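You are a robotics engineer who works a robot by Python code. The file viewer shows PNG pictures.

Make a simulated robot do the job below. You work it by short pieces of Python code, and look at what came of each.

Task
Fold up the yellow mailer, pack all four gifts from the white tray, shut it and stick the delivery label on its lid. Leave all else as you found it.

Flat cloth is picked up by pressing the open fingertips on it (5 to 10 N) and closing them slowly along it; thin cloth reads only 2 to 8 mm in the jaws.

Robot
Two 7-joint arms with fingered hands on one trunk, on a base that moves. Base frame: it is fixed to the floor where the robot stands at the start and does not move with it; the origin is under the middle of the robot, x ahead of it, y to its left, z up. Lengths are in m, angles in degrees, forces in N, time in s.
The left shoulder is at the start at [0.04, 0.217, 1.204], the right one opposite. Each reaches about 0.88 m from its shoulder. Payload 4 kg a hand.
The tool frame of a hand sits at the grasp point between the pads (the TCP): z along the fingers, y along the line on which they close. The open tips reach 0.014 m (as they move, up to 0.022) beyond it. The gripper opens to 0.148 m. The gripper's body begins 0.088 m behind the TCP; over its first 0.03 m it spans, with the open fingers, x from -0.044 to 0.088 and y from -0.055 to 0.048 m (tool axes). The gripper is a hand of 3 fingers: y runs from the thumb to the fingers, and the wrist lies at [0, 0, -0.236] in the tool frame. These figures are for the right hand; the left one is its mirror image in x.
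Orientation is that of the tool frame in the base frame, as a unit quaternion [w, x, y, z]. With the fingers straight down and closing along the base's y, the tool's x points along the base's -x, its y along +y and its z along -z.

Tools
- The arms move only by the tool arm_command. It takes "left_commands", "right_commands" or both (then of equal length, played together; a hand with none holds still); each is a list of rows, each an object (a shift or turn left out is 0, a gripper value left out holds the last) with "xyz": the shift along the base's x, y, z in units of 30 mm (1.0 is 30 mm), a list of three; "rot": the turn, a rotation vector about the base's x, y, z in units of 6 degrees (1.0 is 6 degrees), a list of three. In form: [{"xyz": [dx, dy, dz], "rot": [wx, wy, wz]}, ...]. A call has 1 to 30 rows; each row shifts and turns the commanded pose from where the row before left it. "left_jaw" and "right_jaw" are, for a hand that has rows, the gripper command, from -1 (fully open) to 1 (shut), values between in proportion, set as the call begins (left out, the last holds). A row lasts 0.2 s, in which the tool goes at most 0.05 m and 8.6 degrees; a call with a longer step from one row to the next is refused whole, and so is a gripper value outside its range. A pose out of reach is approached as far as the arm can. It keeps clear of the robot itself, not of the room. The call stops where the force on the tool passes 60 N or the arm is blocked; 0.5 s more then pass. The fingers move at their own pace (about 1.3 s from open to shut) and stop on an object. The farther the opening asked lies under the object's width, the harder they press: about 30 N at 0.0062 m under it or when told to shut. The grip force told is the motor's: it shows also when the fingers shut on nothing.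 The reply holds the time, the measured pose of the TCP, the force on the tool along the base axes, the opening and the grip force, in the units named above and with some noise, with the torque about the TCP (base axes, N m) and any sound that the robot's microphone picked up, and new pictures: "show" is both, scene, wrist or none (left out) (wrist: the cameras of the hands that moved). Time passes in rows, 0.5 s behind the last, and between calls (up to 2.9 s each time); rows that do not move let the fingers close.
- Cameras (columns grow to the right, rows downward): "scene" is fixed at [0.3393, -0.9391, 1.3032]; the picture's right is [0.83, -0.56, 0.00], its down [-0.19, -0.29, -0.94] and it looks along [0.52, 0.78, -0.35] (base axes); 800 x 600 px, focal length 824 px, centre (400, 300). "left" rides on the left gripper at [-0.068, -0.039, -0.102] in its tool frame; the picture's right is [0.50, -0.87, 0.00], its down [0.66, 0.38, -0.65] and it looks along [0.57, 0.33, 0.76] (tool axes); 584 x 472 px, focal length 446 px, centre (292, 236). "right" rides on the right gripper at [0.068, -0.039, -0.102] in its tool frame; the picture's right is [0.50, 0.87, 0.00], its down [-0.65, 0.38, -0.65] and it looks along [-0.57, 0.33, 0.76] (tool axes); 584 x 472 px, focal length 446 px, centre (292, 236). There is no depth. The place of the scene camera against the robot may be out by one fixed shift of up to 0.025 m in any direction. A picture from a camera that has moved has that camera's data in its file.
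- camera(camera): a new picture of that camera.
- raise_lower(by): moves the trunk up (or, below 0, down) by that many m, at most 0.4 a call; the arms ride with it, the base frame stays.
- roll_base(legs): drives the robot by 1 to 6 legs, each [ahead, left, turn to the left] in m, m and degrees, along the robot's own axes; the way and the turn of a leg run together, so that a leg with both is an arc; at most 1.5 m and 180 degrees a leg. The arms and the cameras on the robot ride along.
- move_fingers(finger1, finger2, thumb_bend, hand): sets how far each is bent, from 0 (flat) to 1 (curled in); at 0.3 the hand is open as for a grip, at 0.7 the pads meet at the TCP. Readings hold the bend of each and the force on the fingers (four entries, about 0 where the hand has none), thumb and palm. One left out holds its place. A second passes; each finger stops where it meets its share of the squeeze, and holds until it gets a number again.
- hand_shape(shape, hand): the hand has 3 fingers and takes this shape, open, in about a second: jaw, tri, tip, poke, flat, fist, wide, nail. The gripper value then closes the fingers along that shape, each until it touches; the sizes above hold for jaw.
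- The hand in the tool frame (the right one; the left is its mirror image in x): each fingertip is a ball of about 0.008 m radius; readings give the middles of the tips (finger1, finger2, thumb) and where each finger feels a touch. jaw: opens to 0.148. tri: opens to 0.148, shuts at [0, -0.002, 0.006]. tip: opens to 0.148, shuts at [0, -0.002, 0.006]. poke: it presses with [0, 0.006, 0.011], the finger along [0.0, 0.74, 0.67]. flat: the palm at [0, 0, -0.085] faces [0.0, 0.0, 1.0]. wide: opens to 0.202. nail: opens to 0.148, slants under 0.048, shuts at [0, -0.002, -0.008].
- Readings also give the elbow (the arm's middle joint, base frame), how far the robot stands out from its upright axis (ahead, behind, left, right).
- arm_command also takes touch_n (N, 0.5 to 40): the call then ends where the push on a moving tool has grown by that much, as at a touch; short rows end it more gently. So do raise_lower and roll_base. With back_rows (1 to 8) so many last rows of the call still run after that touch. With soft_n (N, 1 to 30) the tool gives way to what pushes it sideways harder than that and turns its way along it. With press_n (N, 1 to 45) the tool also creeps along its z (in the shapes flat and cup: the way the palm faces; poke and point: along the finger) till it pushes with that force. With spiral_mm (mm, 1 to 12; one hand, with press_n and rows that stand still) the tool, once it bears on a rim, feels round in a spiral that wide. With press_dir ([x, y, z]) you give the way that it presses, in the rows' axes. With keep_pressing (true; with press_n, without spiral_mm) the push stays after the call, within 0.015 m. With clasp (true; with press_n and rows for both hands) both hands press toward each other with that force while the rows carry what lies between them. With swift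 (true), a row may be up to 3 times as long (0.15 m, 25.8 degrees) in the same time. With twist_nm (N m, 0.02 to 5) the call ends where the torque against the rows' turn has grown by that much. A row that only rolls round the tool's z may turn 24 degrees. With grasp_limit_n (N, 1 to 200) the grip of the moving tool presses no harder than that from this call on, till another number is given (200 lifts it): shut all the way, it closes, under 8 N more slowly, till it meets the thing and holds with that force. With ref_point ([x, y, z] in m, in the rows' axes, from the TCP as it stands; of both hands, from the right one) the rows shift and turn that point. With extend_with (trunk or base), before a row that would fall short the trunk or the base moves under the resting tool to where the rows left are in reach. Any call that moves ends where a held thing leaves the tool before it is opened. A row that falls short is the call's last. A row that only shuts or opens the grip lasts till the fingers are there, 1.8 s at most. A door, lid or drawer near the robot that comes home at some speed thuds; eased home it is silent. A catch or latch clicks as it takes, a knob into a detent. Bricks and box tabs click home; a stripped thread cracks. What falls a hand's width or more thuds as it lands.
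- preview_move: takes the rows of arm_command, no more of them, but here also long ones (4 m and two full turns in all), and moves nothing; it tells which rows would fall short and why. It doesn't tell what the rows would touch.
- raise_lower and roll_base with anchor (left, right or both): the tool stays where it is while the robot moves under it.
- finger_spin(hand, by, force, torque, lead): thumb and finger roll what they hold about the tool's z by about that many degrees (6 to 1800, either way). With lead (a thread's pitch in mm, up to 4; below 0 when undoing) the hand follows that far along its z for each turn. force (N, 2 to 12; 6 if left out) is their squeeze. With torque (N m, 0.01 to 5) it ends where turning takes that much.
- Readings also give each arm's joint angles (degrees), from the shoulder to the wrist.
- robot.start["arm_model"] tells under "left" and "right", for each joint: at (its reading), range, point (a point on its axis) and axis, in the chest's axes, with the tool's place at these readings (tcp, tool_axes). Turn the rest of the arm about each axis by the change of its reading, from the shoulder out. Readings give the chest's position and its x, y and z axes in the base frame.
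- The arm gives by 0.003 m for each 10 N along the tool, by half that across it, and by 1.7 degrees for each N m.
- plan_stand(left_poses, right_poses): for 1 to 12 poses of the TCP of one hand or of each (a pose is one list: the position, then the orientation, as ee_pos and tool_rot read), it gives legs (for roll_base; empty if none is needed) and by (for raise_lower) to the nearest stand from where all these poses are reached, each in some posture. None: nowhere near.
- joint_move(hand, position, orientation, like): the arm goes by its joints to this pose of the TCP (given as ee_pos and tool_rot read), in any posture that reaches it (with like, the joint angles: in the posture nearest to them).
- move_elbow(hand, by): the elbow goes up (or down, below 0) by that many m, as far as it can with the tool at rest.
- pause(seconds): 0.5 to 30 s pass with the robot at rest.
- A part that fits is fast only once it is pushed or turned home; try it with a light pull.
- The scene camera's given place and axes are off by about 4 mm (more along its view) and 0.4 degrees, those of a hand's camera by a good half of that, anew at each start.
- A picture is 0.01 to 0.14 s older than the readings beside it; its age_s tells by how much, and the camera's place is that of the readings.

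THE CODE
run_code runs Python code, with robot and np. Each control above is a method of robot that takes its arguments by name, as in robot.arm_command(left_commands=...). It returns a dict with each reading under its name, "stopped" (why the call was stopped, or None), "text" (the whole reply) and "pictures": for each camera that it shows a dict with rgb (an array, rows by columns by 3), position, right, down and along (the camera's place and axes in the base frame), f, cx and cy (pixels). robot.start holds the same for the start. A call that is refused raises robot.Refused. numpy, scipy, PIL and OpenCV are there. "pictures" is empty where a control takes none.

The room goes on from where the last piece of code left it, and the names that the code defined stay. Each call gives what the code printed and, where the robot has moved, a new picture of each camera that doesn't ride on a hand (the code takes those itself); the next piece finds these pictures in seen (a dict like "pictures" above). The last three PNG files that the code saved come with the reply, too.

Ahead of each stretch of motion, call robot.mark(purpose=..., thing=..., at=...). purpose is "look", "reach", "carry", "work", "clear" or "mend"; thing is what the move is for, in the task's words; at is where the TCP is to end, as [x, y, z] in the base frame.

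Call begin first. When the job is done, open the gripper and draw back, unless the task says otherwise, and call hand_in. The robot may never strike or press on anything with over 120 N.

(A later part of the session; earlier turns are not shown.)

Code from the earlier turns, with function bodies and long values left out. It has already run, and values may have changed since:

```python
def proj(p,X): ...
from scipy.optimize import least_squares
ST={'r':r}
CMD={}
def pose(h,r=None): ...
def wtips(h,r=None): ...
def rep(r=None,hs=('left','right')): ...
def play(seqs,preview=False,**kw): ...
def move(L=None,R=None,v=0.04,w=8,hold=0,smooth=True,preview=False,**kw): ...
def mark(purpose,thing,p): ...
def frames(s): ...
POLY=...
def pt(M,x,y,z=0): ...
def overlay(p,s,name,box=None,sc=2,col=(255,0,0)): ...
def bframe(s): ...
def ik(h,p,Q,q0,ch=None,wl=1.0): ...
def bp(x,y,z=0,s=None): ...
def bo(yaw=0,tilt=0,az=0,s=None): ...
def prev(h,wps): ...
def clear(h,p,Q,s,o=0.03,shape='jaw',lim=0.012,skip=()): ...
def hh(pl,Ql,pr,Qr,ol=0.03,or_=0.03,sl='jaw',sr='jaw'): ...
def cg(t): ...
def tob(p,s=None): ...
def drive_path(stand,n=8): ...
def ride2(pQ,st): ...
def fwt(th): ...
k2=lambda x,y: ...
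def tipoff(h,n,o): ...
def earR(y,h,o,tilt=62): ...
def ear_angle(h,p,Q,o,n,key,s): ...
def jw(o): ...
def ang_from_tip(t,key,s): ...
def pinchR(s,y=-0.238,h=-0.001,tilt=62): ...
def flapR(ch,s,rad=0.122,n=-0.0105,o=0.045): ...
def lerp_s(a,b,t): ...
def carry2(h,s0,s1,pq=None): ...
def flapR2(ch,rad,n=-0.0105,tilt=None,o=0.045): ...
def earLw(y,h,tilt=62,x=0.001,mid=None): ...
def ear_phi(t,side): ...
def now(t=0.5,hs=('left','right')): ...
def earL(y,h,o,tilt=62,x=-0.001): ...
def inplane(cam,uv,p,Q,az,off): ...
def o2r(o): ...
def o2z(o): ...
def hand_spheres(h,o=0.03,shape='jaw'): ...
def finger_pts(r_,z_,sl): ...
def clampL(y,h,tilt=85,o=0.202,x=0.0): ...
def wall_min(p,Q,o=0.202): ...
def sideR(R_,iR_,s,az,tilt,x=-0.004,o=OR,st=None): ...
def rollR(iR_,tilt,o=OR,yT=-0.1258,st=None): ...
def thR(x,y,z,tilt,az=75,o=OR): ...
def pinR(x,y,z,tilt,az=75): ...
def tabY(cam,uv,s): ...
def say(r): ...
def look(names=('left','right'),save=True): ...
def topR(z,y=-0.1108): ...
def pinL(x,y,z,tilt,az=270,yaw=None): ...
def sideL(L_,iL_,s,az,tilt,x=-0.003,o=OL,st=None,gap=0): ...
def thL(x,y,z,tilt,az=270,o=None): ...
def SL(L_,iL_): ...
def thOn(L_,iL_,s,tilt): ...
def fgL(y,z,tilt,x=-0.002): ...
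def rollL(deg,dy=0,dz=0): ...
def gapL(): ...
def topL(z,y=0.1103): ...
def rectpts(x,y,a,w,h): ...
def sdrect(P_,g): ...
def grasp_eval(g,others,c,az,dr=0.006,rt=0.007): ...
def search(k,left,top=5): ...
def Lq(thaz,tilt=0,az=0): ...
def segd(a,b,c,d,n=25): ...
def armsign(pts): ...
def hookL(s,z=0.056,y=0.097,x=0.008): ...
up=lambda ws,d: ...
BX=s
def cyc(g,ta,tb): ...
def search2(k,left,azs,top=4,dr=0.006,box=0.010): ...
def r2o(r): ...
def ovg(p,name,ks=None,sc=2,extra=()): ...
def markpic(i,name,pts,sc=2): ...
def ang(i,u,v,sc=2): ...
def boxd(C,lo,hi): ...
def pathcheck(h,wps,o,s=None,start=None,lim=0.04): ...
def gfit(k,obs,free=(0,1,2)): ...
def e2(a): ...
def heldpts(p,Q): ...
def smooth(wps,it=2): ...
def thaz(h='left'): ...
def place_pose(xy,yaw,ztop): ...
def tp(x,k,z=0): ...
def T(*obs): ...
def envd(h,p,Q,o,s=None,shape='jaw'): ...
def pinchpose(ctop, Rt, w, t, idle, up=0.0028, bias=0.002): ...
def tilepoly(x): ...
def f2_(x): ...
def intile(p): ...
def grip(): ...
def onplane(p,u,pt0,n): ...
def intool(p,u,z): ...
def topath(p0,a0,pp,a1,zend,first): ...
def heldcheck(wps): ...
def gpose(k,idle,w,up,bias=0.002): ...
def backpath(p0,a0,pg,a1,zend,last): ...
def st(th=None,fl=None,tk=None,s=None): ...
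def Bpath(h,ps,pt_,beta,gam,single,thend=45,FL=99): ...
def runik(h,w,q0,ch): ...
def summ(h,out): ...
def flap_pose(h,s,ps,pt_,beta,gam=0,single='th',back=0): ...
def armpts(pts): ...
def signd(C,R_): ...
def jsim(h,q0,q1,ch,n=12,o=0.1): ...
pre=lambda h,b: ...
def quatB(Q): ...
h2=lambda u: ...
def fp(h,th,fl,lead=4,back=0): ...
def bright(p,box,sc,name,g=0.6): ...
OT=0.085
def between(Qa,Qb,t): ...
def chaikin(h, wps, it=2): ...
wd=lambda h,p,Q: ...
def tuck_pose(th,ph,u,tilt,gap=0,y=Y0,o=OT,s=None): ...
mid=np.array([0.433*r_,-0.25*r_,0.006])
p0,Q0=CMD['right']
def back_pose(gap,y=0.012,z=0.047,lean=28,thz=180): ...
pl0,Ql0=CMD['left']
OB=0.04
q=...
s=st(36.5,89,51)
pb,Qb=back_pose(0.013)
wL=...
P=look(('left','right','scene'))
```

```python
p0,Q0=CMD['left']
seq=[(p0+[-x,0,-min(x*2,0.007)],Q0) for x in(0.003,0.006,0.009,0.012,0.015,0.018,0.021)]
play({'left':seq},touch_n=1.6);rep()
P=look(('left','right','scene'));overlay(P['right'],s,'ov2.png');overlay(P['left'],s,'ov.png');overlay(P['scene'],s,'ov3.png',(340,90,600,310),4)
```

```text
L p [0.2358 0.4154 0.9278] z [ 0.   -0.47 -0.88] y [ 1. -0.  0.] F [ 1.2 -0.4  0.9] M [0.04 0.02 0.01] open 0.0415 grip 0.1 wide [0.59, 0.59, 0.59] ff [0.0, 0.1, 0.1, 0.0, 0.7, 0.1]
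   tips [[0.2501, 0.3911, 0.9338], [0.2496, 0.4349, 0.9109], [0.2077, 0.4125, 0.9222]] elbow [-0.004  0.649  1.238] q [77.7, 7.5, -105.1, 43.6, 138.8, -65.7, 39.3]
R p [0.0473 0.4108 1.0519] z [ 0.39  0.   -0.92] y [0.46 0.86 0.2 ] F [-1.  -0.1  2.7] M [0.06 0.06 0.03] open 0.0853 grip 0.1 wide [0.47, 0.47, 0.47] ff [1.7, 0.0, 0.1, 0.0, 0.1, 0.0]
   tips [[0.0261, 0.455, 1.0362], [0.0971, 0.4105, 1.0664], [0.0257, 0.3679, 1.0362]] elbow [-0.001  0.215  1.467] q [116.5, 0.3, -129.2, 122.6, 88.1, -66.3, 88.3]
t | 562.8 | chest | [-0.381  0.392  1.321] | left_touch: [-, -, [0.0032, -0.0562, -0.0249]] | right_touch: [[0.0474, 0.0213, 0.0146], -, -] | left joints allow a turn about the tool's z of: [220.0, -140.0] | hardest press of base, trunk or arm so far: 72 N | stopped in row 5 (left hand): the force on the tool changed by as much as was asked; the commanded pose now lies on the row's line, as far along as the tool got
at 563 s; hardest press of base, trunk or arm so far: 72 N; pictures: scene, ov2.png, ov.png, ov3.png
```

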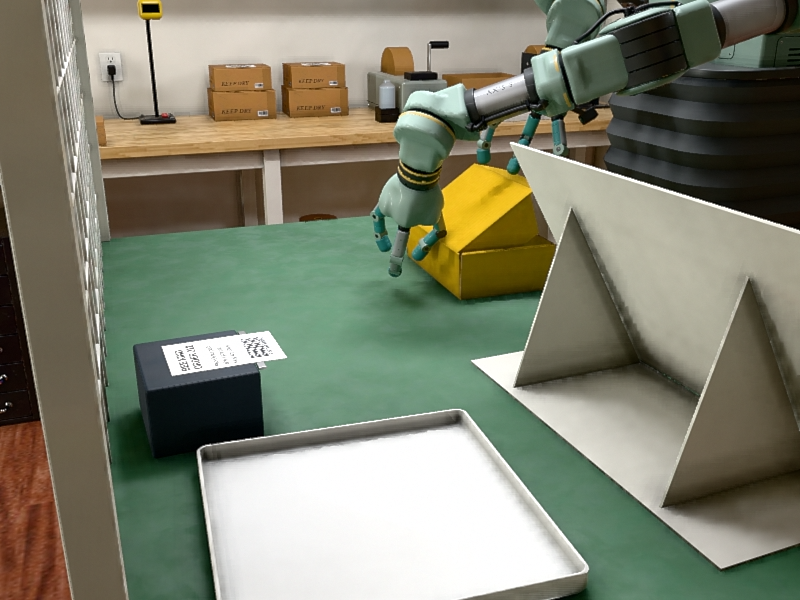

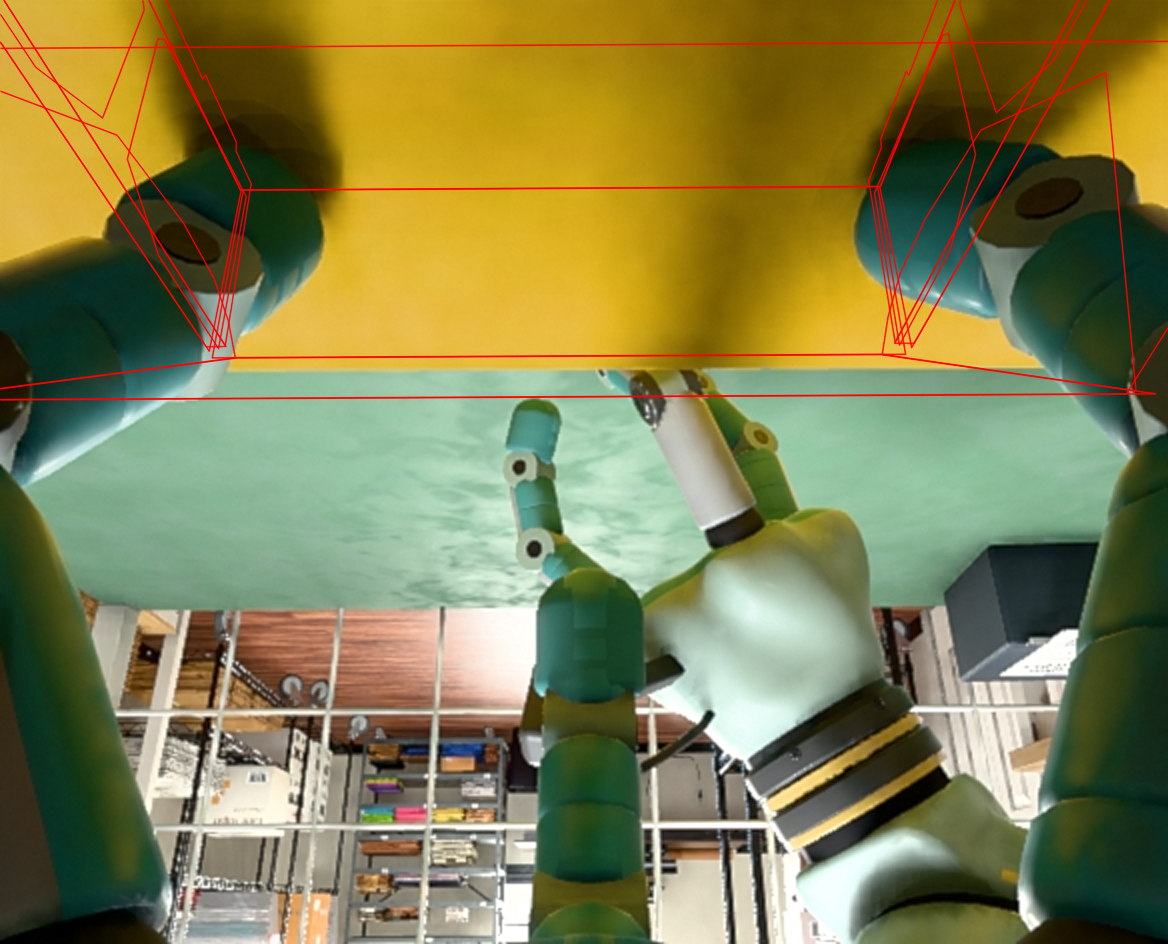

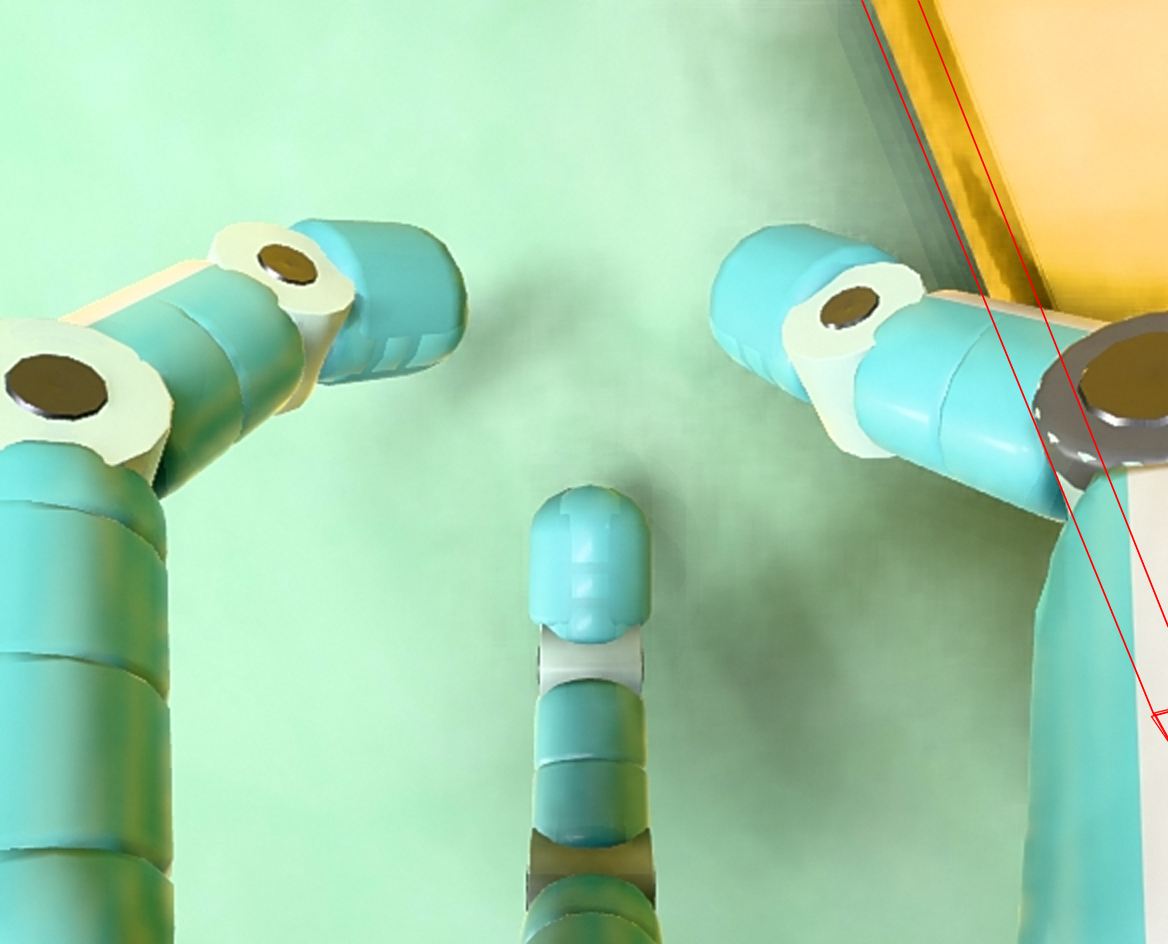

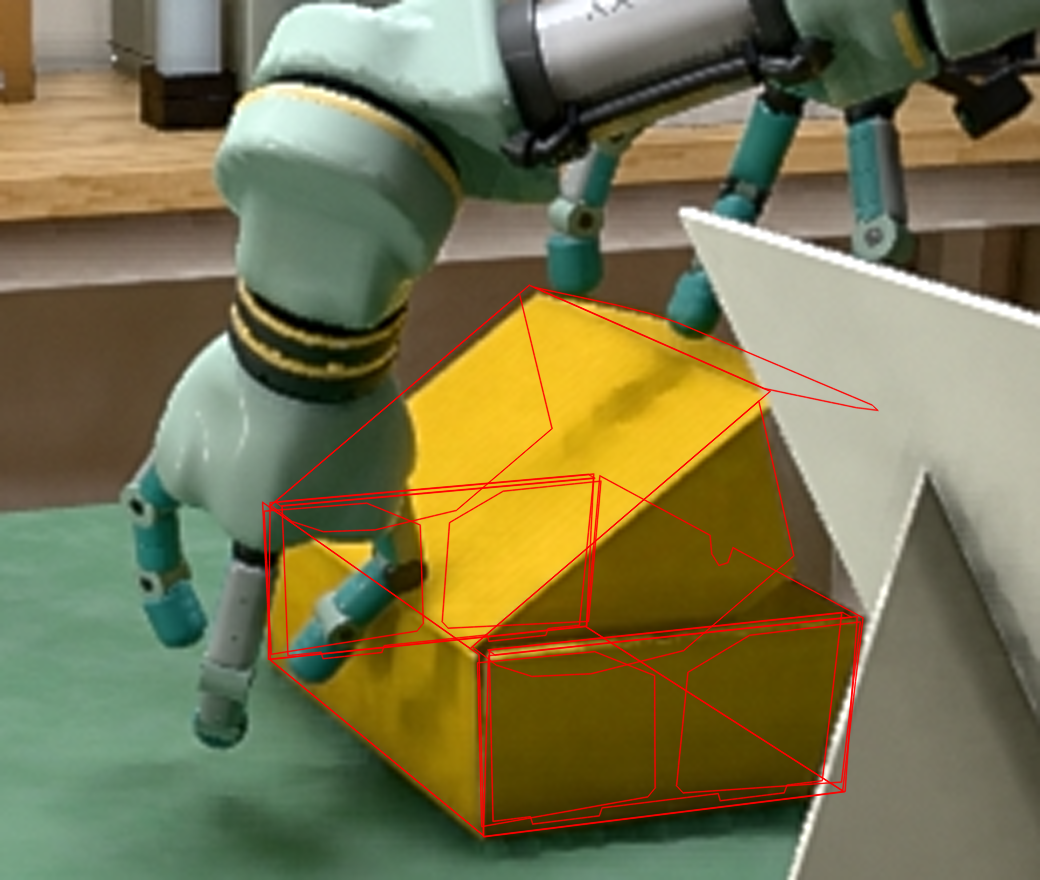

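```python
BX.update(x=0.1005,y=0.399)
def lidstate(pr,v_crease,ball=None,ucol=292):
    H=pt(frames(BX)['lid'],0,0.012)
    ball=ball if ball is not None else (wtips('right')[0]+wtips('right')[2])/2
    def res(x):
        f=frames(st(x[0],89,x[1]));M=f['tuck'];c=pt(M,0,0.012)
        # the silhouette is the fold's outer bend, about 1.5 mm round the crease line
        d=c-pr['position'];d/=np.linalg.norm(d);up=np.cross(d,[0,1,0]);up*=np.sign(up[2]);v=proj(pr,c+0.0018*up)[1]
        b=pt(np.linalg.inv(M),*ball);return [(v-v_crease)*0.3,(b[2]+0.0102)*1000]
    o=least_squares(res,[35,60]);b=pt(np.linalg.inv(frames(st(o.x[0],89,o.x[1]))['tuck']),*ball)
    print('theta %.1f phi %.1f u %.4f'%(*o.x,b[0]));return o.x[0],o.x[1],b[0]
th_,ph_,u_=lidstate(P['right'],184.5)
overlay(P['scene'],st(th_,89,ph_),'ov3.png',(340,90,600,310),4)
print(CMD['right'][0],tuck_pose(th_,ph_,u_,23)[0],pose('right')[0])
```

```text
theta 34.4 phi 45.5 u 0.0326
[0.0464 0.4108 1.0502] [0.0466 0.413  1.0513] [0.0473 0.4108 1.0519]
at 563 s; hardest press of base, trunk or arm so far: 72 N; pictures: ov3.png
```

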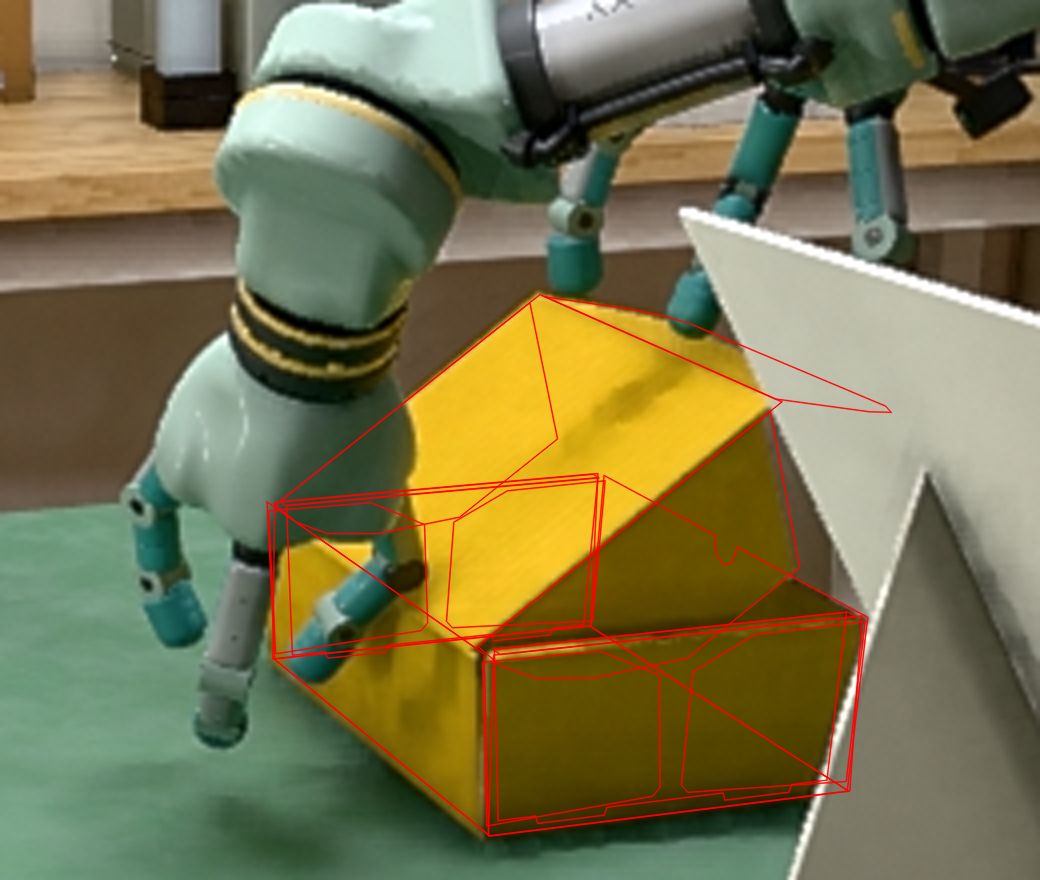

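```python
Y0=0.010
seq=[tuck_pose(34.4,45.5,u,tl,gap=g,y=Y0) for u,tl,g in((0.035,20,0.004),(0.042,15,0.007),(0.047,11,0.005),(0.047,10,0.0))]
seq+=[tuck_pose(35,ph,0.047-0.005*(ph-46)/38,10+6*(ph-46)/38,y=Y0) for ph in(52,59,66,73,79,84)]
print([clear('right',*x,st(35,89,84),OT,lim=0.01,skip=('tuck',)) for x in seq[-1:]],hh(*pose('left'),*seq[-1],OB,OT))
mark('work','tuck flap of the mailer',seq[-1][0])
play({'right':seq});rep()
P=look(('left','right','scene'));s=st(35,89,80);overlay(P['right'],s,'ov2.png');overlay(P['scene'],s,'ov3.png',(340,90,600,310),4)
```

```text
['lid-f2tip:8'] cam-f21:64
L p [0.2354 0.4154 0.9283] z [ 0.   -0.47 -0.88] y [ 1.  0. -0.] F [2.4 0.1 1.7] M [ 0.01  0.17 -0.01] open 0.0396 grip 0.2 wide [0.59, 0.59, 0.6] ff [0.0, 0.1, 0.0, 0.1, 2.6, 0.0]
   tips [[0.2498, 0.3911, 0.9343], [0.2491, 0.4349, 0.9114], [0.208, 0.4124, 0.9232]] elbow [-0.004  0.646  1.235] q [77.6, 7.3, -104.9, 43.0, 139.2, -66.2, 39.1]
R p [0.0471 0.4112 1.0224] z [ 0.27  0.   -0.96] y [0.48 0.87 0.14] F [-5.4  0.4  2.9] M [0.01 0.14 0.04] open 0.0866 grip 0.1 wide [0.46, 0.47, 0.47] ff [3.4, 0.0, 0.0, 0.1, 2.1, 0.1]
   tips [[0.0236, 0.4558, 1.0094], [0.0984, 0.4111, 1.0305], [0.0238, 0.3679, 1.0104]] elbow [0.009 0.205 1.44 ] q [112.0, 2.1, -129.6, 116.5, 93.4, -61.7, 76.1]
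t | 565.3 | chest | [-0.381  0.393  1.321] | left_touch: [-, -, [0.002, -0.0543, -0.0235]] | right_touch: [[0.0443, 0.0291, 0.0148], -, [-0.0049, -0.0561, 0.014]] | right joints allow a turn about the tool's z of: [90.0, -250.0] | hardest press of base, trunk or arm so far: 72 N
at 565 s; hardest press of base, trunk or arm so far: 72 N; pictures: scene, scene.png, ov2.png, ov3.png
```

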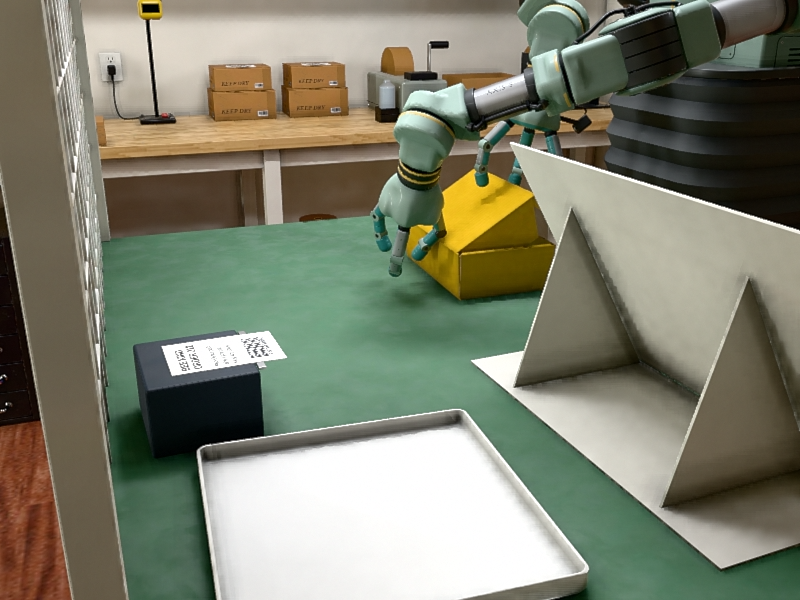

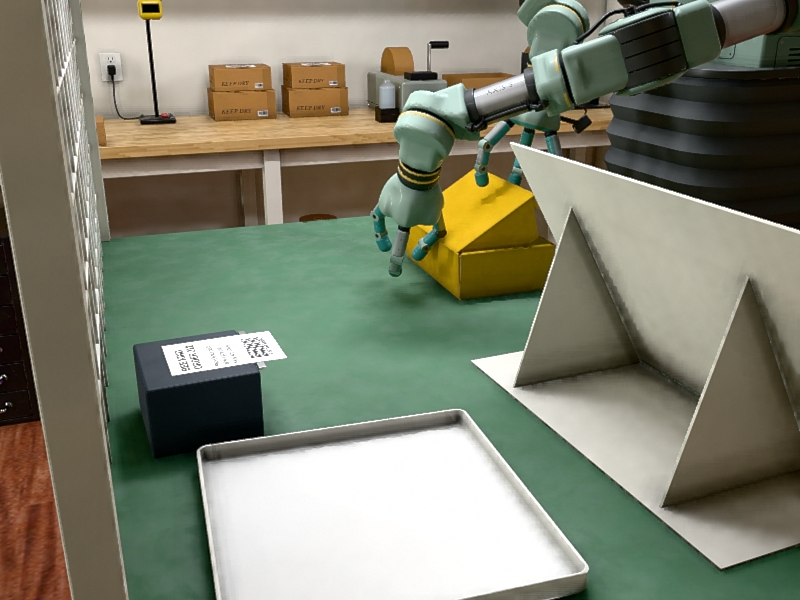

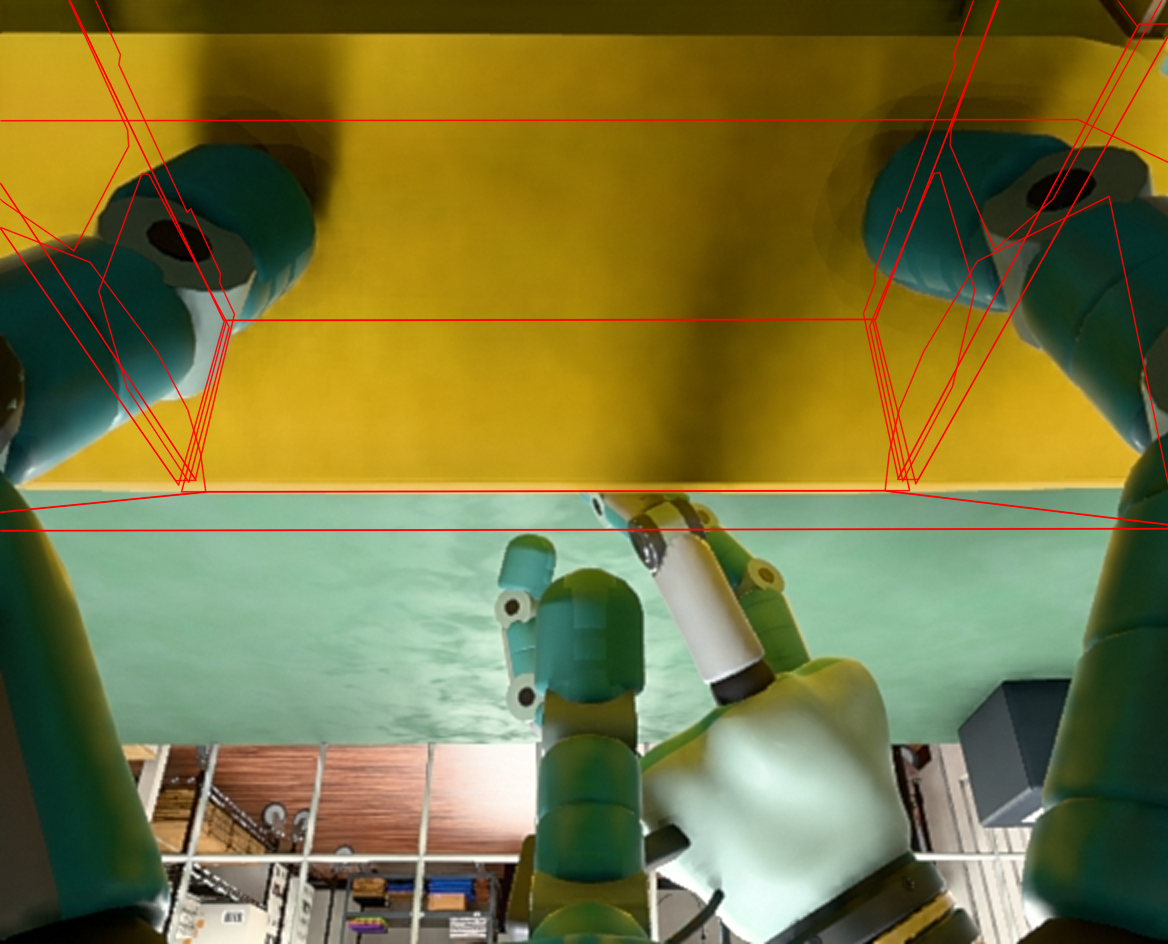

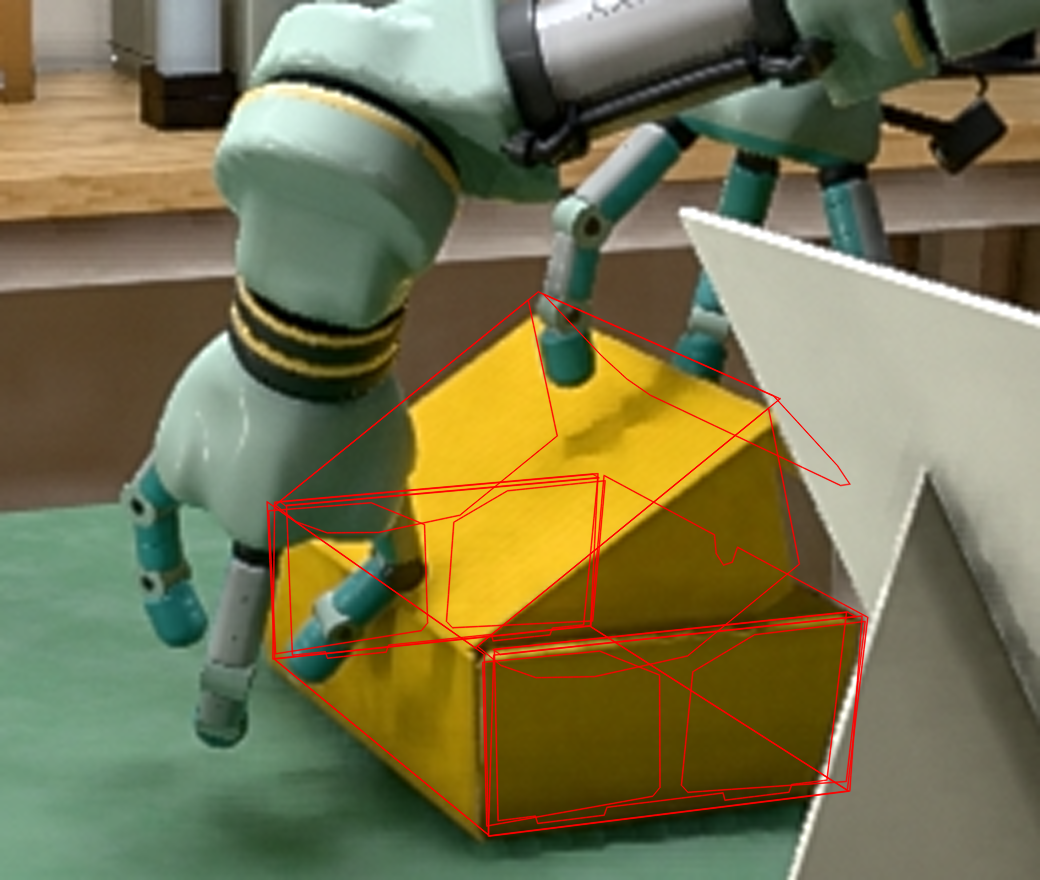

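```python
def lidstate2(pr,v_crease,v_edge,freeL=False):
    ball=(wtips('right')[0]+wtips('right')[2])/2
    def res(x):
        f=frames(st(x[0],89,x[1]));M=f['tuck'];c=pt(M,0,0.012)
        d=c-pr['position'];d/=np.linalg.norm(d);up=np.cross(d,[0,1,0]);up*=np.sign(up[2]);v=proj(pr,c+0.0015*up)[1]
        b=pt(np.linalg.inv(M),*ball);ve=proj(pr,pt(M,x[2],0.012,-0.0012))[1]
        return [(v-v_crease)*0.3,(b[2]+0.0102)*1000,(ve-v_edge)*0.3,(x[2]-0.059)*(1 if freeL else 300)]
    o=least_squares(res,[32,80,0.059],x_scale=[1,1,0.001]);M=frames(st(o.x[0],89,o.x[1]))['tuck'];b=pt(np.linalg.inv(M),*ball)
    print('theta %.1f phi %.1f L %.4f u %.4f'%(*o.x,b[0]),o.fun.round(1),'tip',pt(M,o.x[2],0.012,-0.0012).round(4));return o.x[0],o.x[1],b[0]
lidstate2(P['right'],243,17,True);th_,ph_,u_=lidstate2(P['right'],243,17)
print('front wall top',pt(frames(BX)['F'],0.068,0))
```

```text
theta 31.8 phi 75.5 L 0.0620 u 0.0354 [-0.  0.  0.  0.] tip [0.0107 0.411  0.985 ]
theta 31.7 phi 75.2 L 0.0615 u 0.0352 [-0.2  0.1  0.2  0.8] tip [0.0107 0.411  0.9853]
front wall top [0.0229 0.399  0.9499]
at 565 s; hardest press of base, trunk or arm so far: 72 N; pictures: none, as the robot has not moved
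```

```python
POLY['tuck']=[[0,-0.101],[0.042,-0.101],[0.055,-0.095],[0.061,-0.081],[0.061,0.081],[0.055,0.095],[0.042,0.101],[0,0.101]]
print(CMD['right'][0],[tuck_pose(th_,f,u_,16,y=Y0)[0].round(4) for f in(75,79,82)])
seq=[tuck_pose(th,ph,u,tl,y=Y0) for th,ph,u,tl in((31.7,85,0.0345,16),(31.4,92,0.034,16.5),(31,99,0.033,17),(30.7,106,0.032,17),(30.5,111,0.0315,17))]
mark('work','tuck flap of the mailer',seq[-1][0])
play({'right':seq});rep()
P=look(('left','right','scene'));s=st(30,89,104);overlay(P['right'],s,'ov2.png');overlay(P['scene'],s,'ov3.png',(340,90,600,310),4)
```

```text
[0.048  0.411  1.0212] [array([0.0461, 0.411 , 1.0226]), array([0.0474, 0.411 , 1.0204]), array([0.0484, 0.411 , 1.0188])]
L p [0.2361 0.4153 0.928 ] z [-0.   -0.47 -0.88] y [ 1.  0. -0.] F [ 4.5 -0.8  2.3] M [ 0.01  0.16 -0.11] open 0.041 grip 0.1 wide [0.59, 0.59, 0.59] ff [0.1, 0.1, 0.0, 0.1, 3.7, 0.0]
   tips [[0.2504, 0.391, 0.934], [0.2497, 0.4348, 0.9111], [0.2079, 0.4127, 0.923]] elbow [-0.004  0.646  1.235] q [77.7, 7.3, -104.9, 43.0, 139.2, -66.4, 39.2]
R p [0.0597 0.4113 1.0082] z [ 0.29  0.01 -0.96] y [0.48 0.86 0.15] F [-3.4 -1.1  1.6] M [0.1  0.11 0.19] open 0.0849 grip 0.0 wide [0.47, 0.47, 0.47] ff [4.7, 0.0, 0.1, 0.0, 0.3, 0.1]
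   tips [[0.0385, 0.4551, 0.9958], [0.1109, 0.4112, 1.0172], [0.038, 0.3684, 0.9944]] elbow [0.017 0.192 1.417] q [108.0, 3.7, -128.0, 114.4, 91.2, -65.2, 76.3]
t | 566.8 | chest | [-0.381  0.392  1.319] | left_touch: [-, -, [0.0021, -0.0543, -0.0237]] | right_touch: [[0.042, 0.0303, 0.0155], -, -] | right joints allow a turn about the tool's z of: [90.0, -240.0] | hardest press of base, trunk or arm so far: 72 N
at 567 s; hardest press of base, trunk or arm so far: 72 N; pictures: scene, scene.png, ov2.png, ov3.png
```

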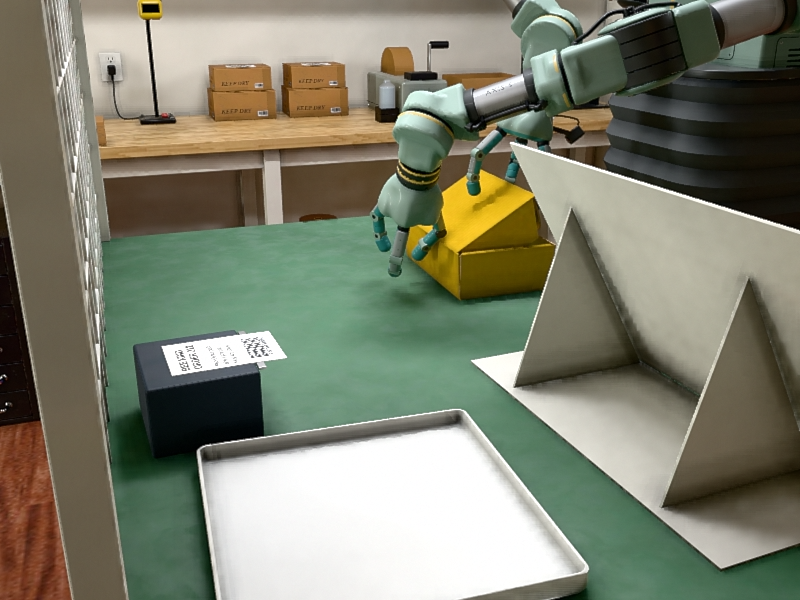

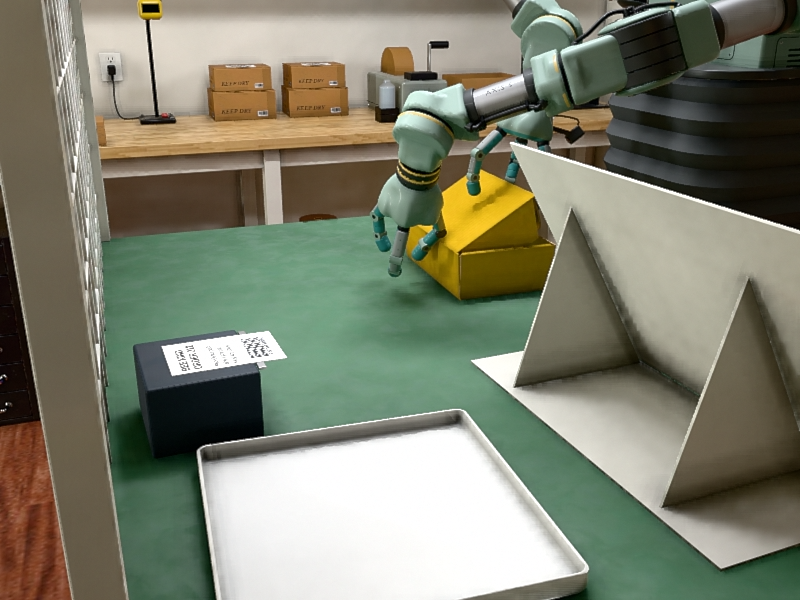

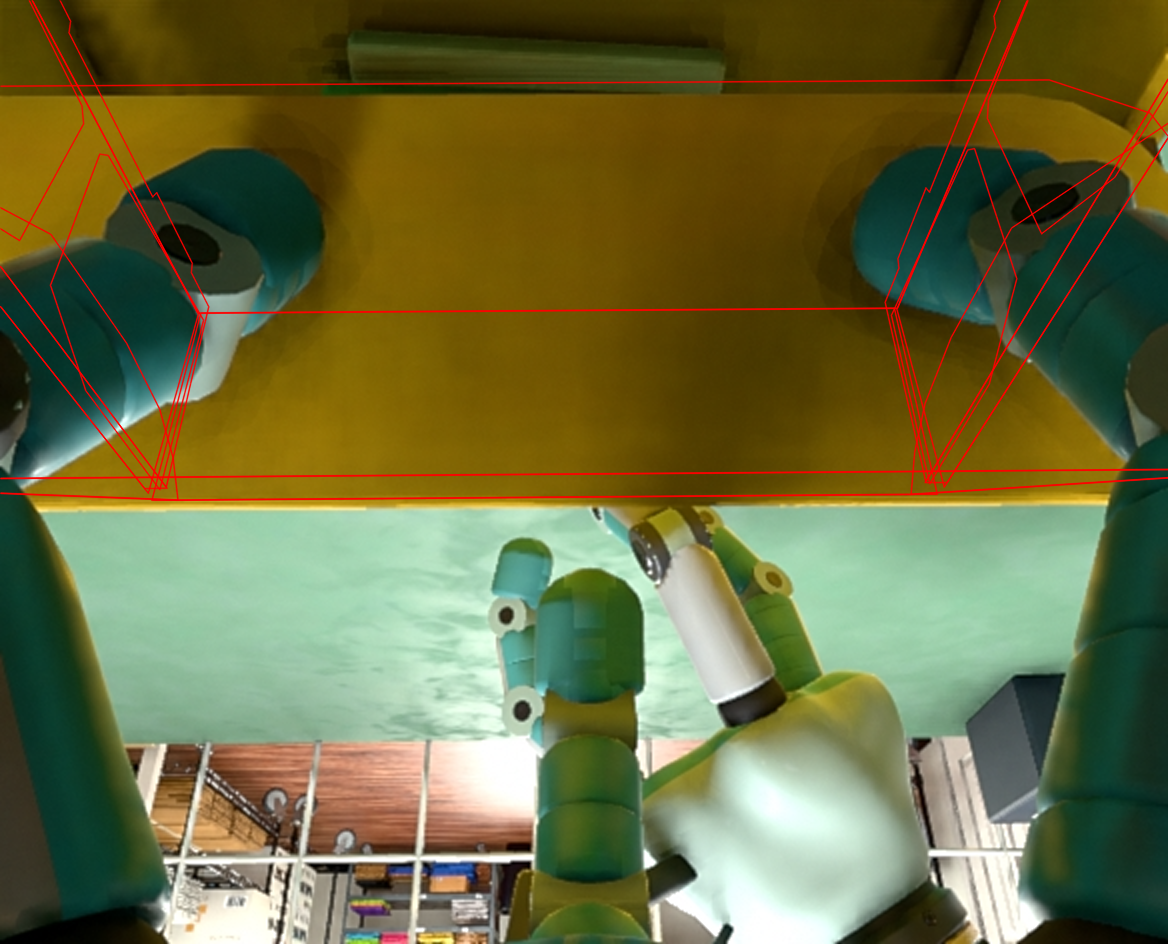

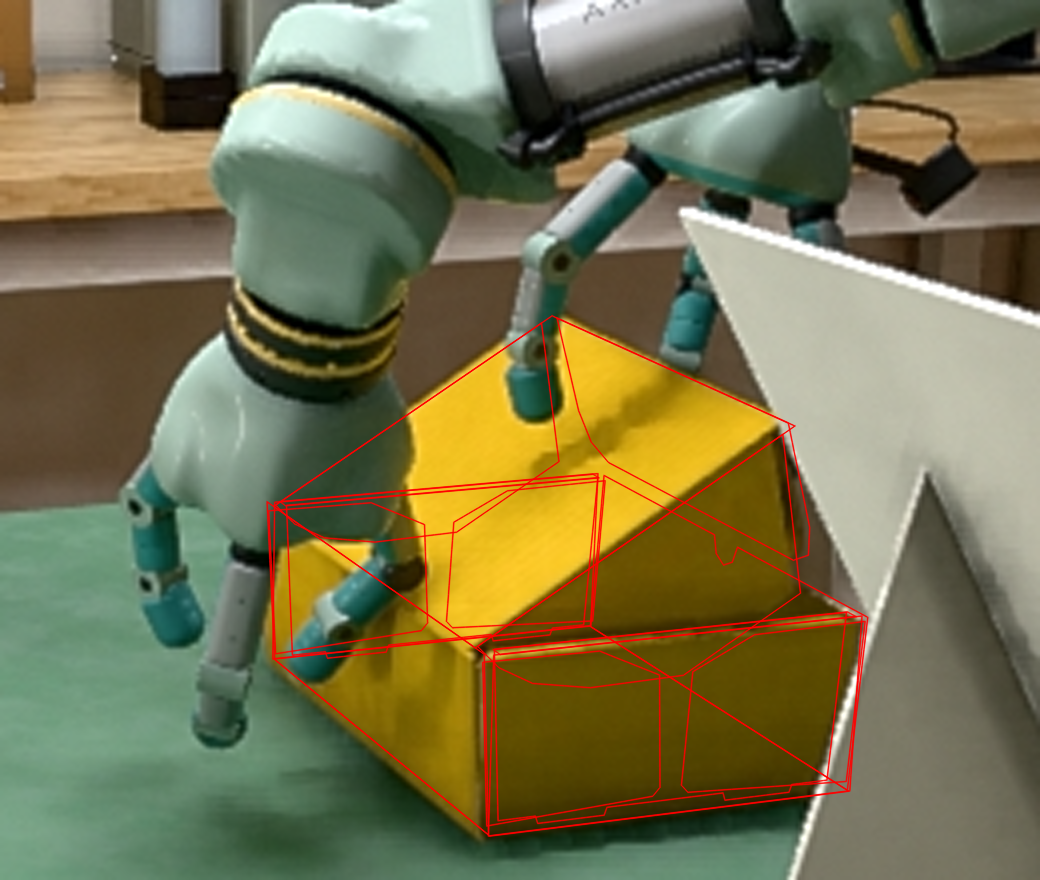

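```python
th_,ph_,u_=lidstate2(P['right'],251,47.5)
dth=th_-30.5
seq=[tuck_pose(th-dth,ph,0.0315,17,y=Y0) for th,ph in((28.5,111),(25.5,111),(22.5,110),(20,109),(18,108))]
s=st(18,89,104);print(clear('right',*seq[-1],s,OT,lim=0.012))
mark('work','tuck flap of the mailer',seq[-1][0])
play({'right':seq},touch_n=6);rep()
P=look(('left','right','scene'));overlay(P['right'],s,'ov2.png');overlay(P['scene'],s,'ov3.png',(340,90,600,310),4)
```

```text
theta 30.8 phi 107.8 L 0.0623 u 0.0329 [-0.2  0.5  0.4  1. ] tip [0.0398 0.411  0.9645]
tuck-thtip:-2 tuck-f1tip:-2 lid-f2tip:-1 tuck-th0:-0 tuck-f10:-0 lid-f20:3 F-f1tip:8 F-thtip:8 tuck-th1:9 tuck-f11:9 F-f10:10 F-th0:10
L p [0.236  0.4154 0.9281] z [ 0.   -0.47 -0.88] y [ 1.  0. -0.] F [ 3.  -1.2  1.6] M [ 0.04  0.17 -0.04] open 0.0412 grip 0.0 wide [0.59, 0.59, 0.59] ff [0.0, 0.0, 0.1, 0.0, 3.9, 0.0]
   tips [[0.2503, 0.391, 0.9341], [0.2496, 0.4349, 0.9112], [0.2078, 0.4127, 0.923]] elbow [-0.004  0.646  1.235] q [77.7, 7.3, -105.0, 43.0, 139.2, -66.2, 39.2]
R p [0.0524 0.409  0.9783] z [ 0.3   0.01 -0.95] y [0.48 0.86 0.16] F [-2.4  0.4  4.4] M [-0.01 -0.27  0.05] open 0.0866 grip 0.0 wide [0.47, 0.46, 0.47] ff [2.1, 5.5, 0.0, 0.1, 1.3, 0.0]
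   tips [[0.0299, 0.4528, 0.9652], [0.1036, 0.408, 0.9892], [0.0294, 0.3658, 0.9649]] elbow [0.022 0.204 1.388] q [103.9, 2.4, -130.0, 114.5, 85.2, -66.2, 81.7]
t | 568.7 | chest | [-0.382  0.392  1.319] | left_touch: [-, -, [0.0012, -0.0555, -0.0239]] | right_touch: [[0.042, 0.0282, 0.013], [-0.0436, 0.0245, 0.0117], [-0.0051, -0.0473, 0.0092]] | right joints allow a turn about the tool's z of: [90.0, -250.0] | hardest press of base, trunk or arm so far: 72 N
at 569 s; hardest press of base, trunk or arm so far: 72 N; pictures: scene, scene.png, ov2.png, ov3.png
```

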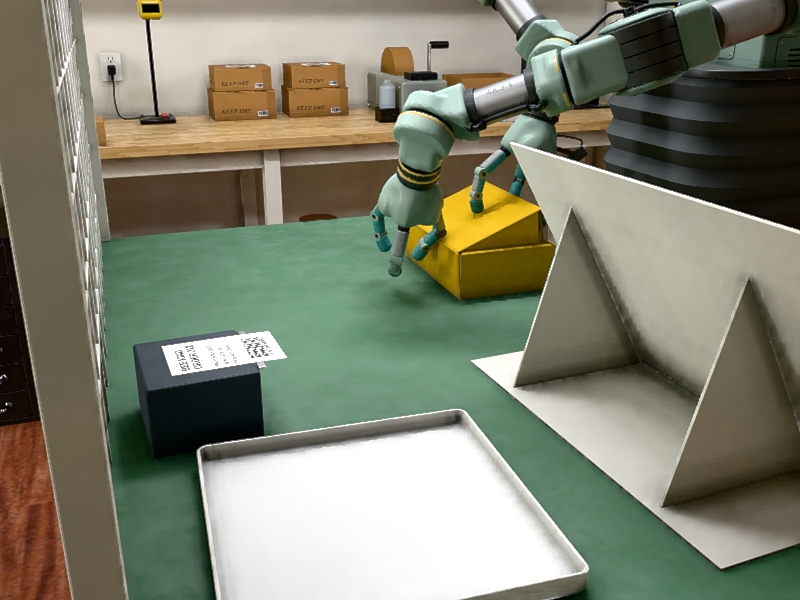

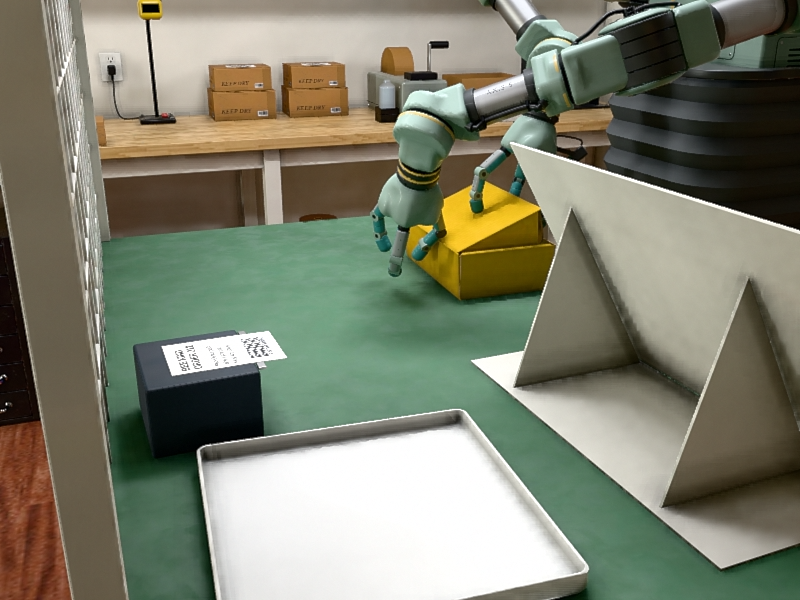

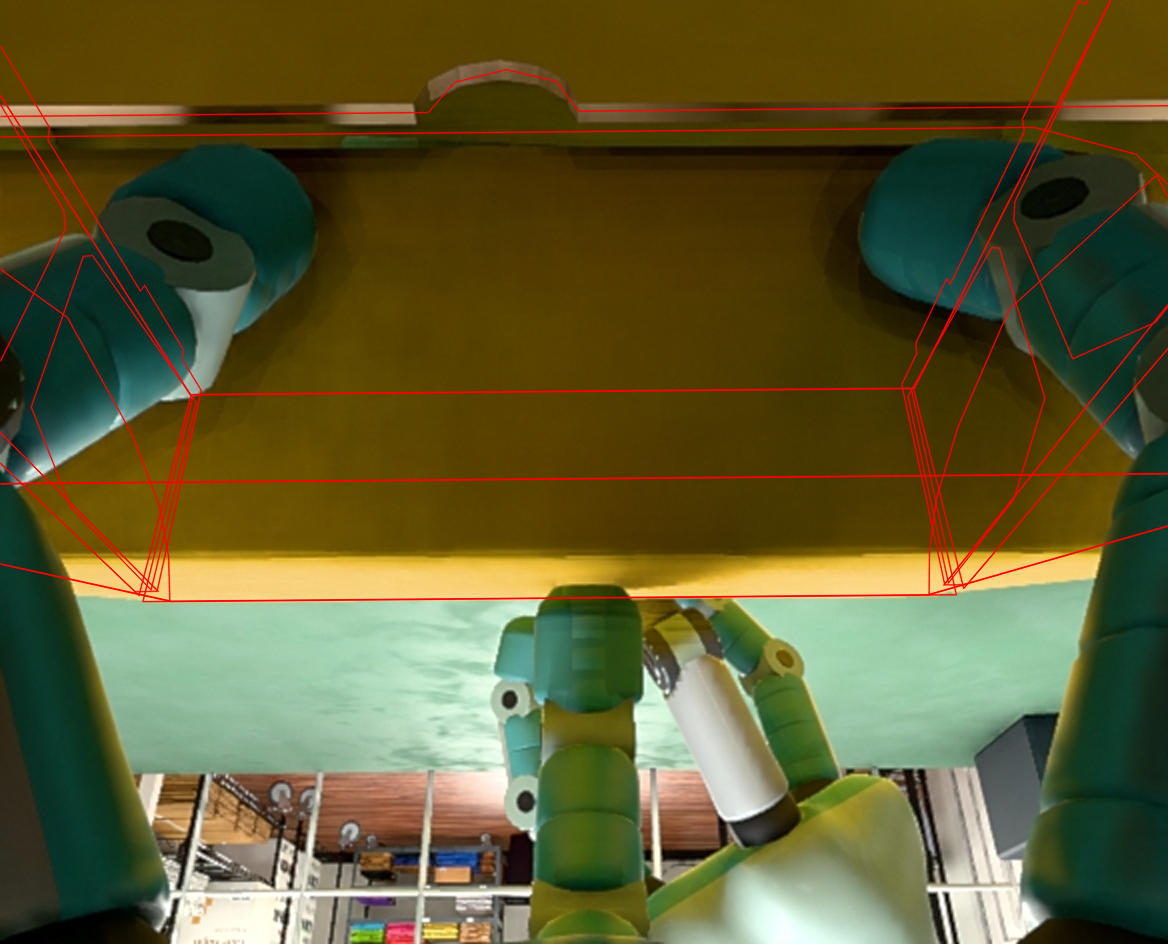

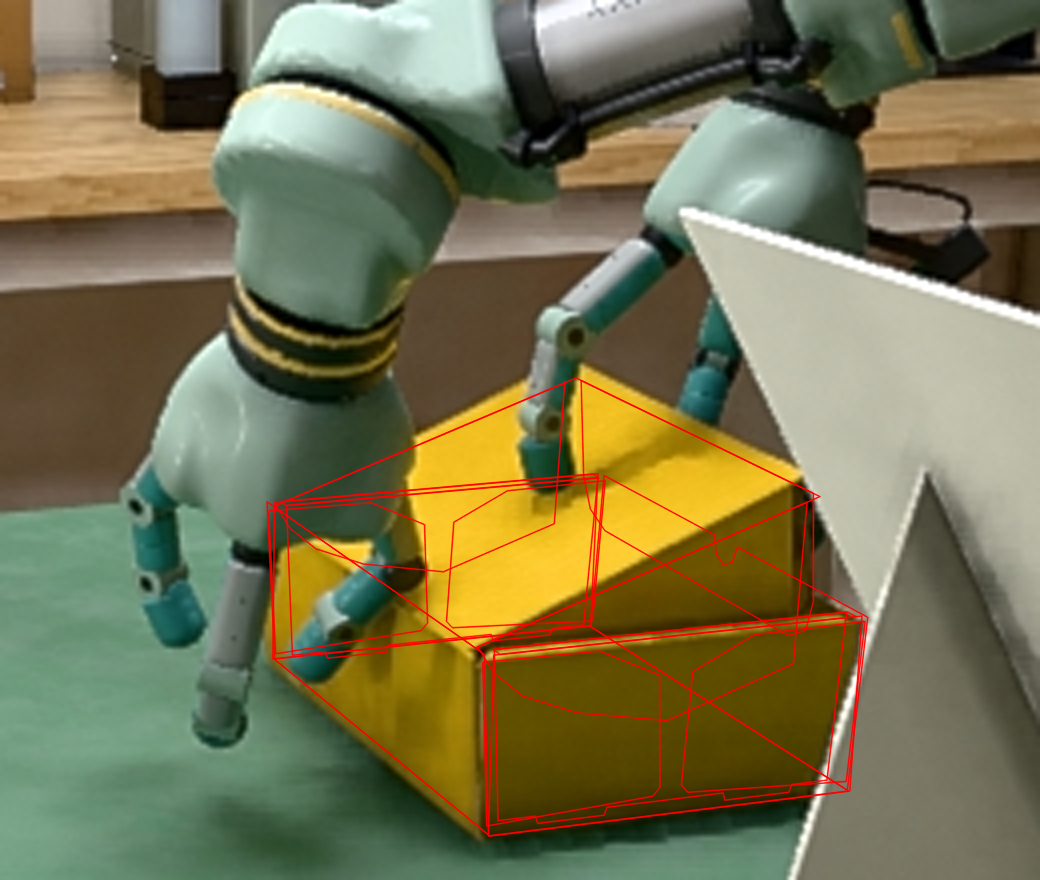

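```python
r_=o2r(OT);f2t=np.array([-0.866*r_,0.5*r_,0.006])
p0,Q0=CMD['right'];c0=p0+Q0@f2t;H=pt(frames(BX)['lid'],0,0);print(c0,H)
rel=c0-H;R0_=np.hypot(rel[0],rel[2]);a0=np.degrees(np.arctan2(rel[2],-rel[0]));print(R0_,a0)
aend=np.degrees(np.arcsin((0.0105-0.003)/R0_))
seq=[]
for k in(0.1,0.25,0.4,0.55,0.7,0.82,0.92,1.0):
    a=np.radians(a0+(aend-a0)*k);Rr=R0_+0.002*min(1,k*2.5);Q=bo(-30,17-23*min(1,k*1.1),0)
    c=np.array([H[0]-Rr*np.cos(a),c0[1],H[2]+Rr*np.sin(a)]);seq.append((c-Q@f2t,Q))
    th=max(0,21*(1-k));print(c.round(4),(seq[-1][0]+Q@mid).round(4),clear('right',*seq[-1],st(th,89,87+th*0.35),OT,lim=0.006,skip=('lid',)),hh(*pose('left'),*seq[-1],OB,OT))
prev('right',seq)
```

```text
[0.1035 0.411  0.9853] [0.1783 0.399  0.9514]
0.08214849058848538 24.369287913798917
[0.1019 0.411  0.983 ] [0.0293 0.411  0.9642] tuck-thtip:-6 tuck-f1tip:-6 tuck-f10:-4 tuck-th0:-4 th2-f20:67
[0.0997 0.411  0.9794] [0.026  0.411  0.9655] tuck-thtip:-2 tuck-f1tip:-2 tuck-th0:0 tuck-f10:0 th2-f21:66
[0.0977 0.411  0.9756] [0.0232 0.411  0.9666] tuck-thtip:2 tuck-f1tip:2 tuck-f10:3 tuck-th0:3 th2-f21:65
[0.0966 0.411  0.9715] [0.0217 0.411  0.9675] tuck-f1tip:4 tuck-thtip:4 tuck-th0:5 tuck-f10:5 th2-f21:63
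[0.0957 0.411  0.9674] [0.0207 0.411  0.9684] tuck-thtip:5 tuck-f1tip:5 th2-f21:61
[0.0951 0.411  0.9641] [0.0203 0.411  0.969 ]  th2-f21:60
[0.0947 0.411  0.9613] [0.0201 0.411  0.9692]  th2-f21:59
[0.0945 0.411  0.9591] [0.0199 0.411  0.9669]  th2-f21:59
every row is in reach
right fingertips at the last pose, as now bent (base frame): [[1.194, -0.03, 0.968], [1.13, 0.031, 0.96], [1.216, 0.055, 0.967]]
at 569 s; hardest press of base, trunk or arm so far: 72 N; pictures: scene
```

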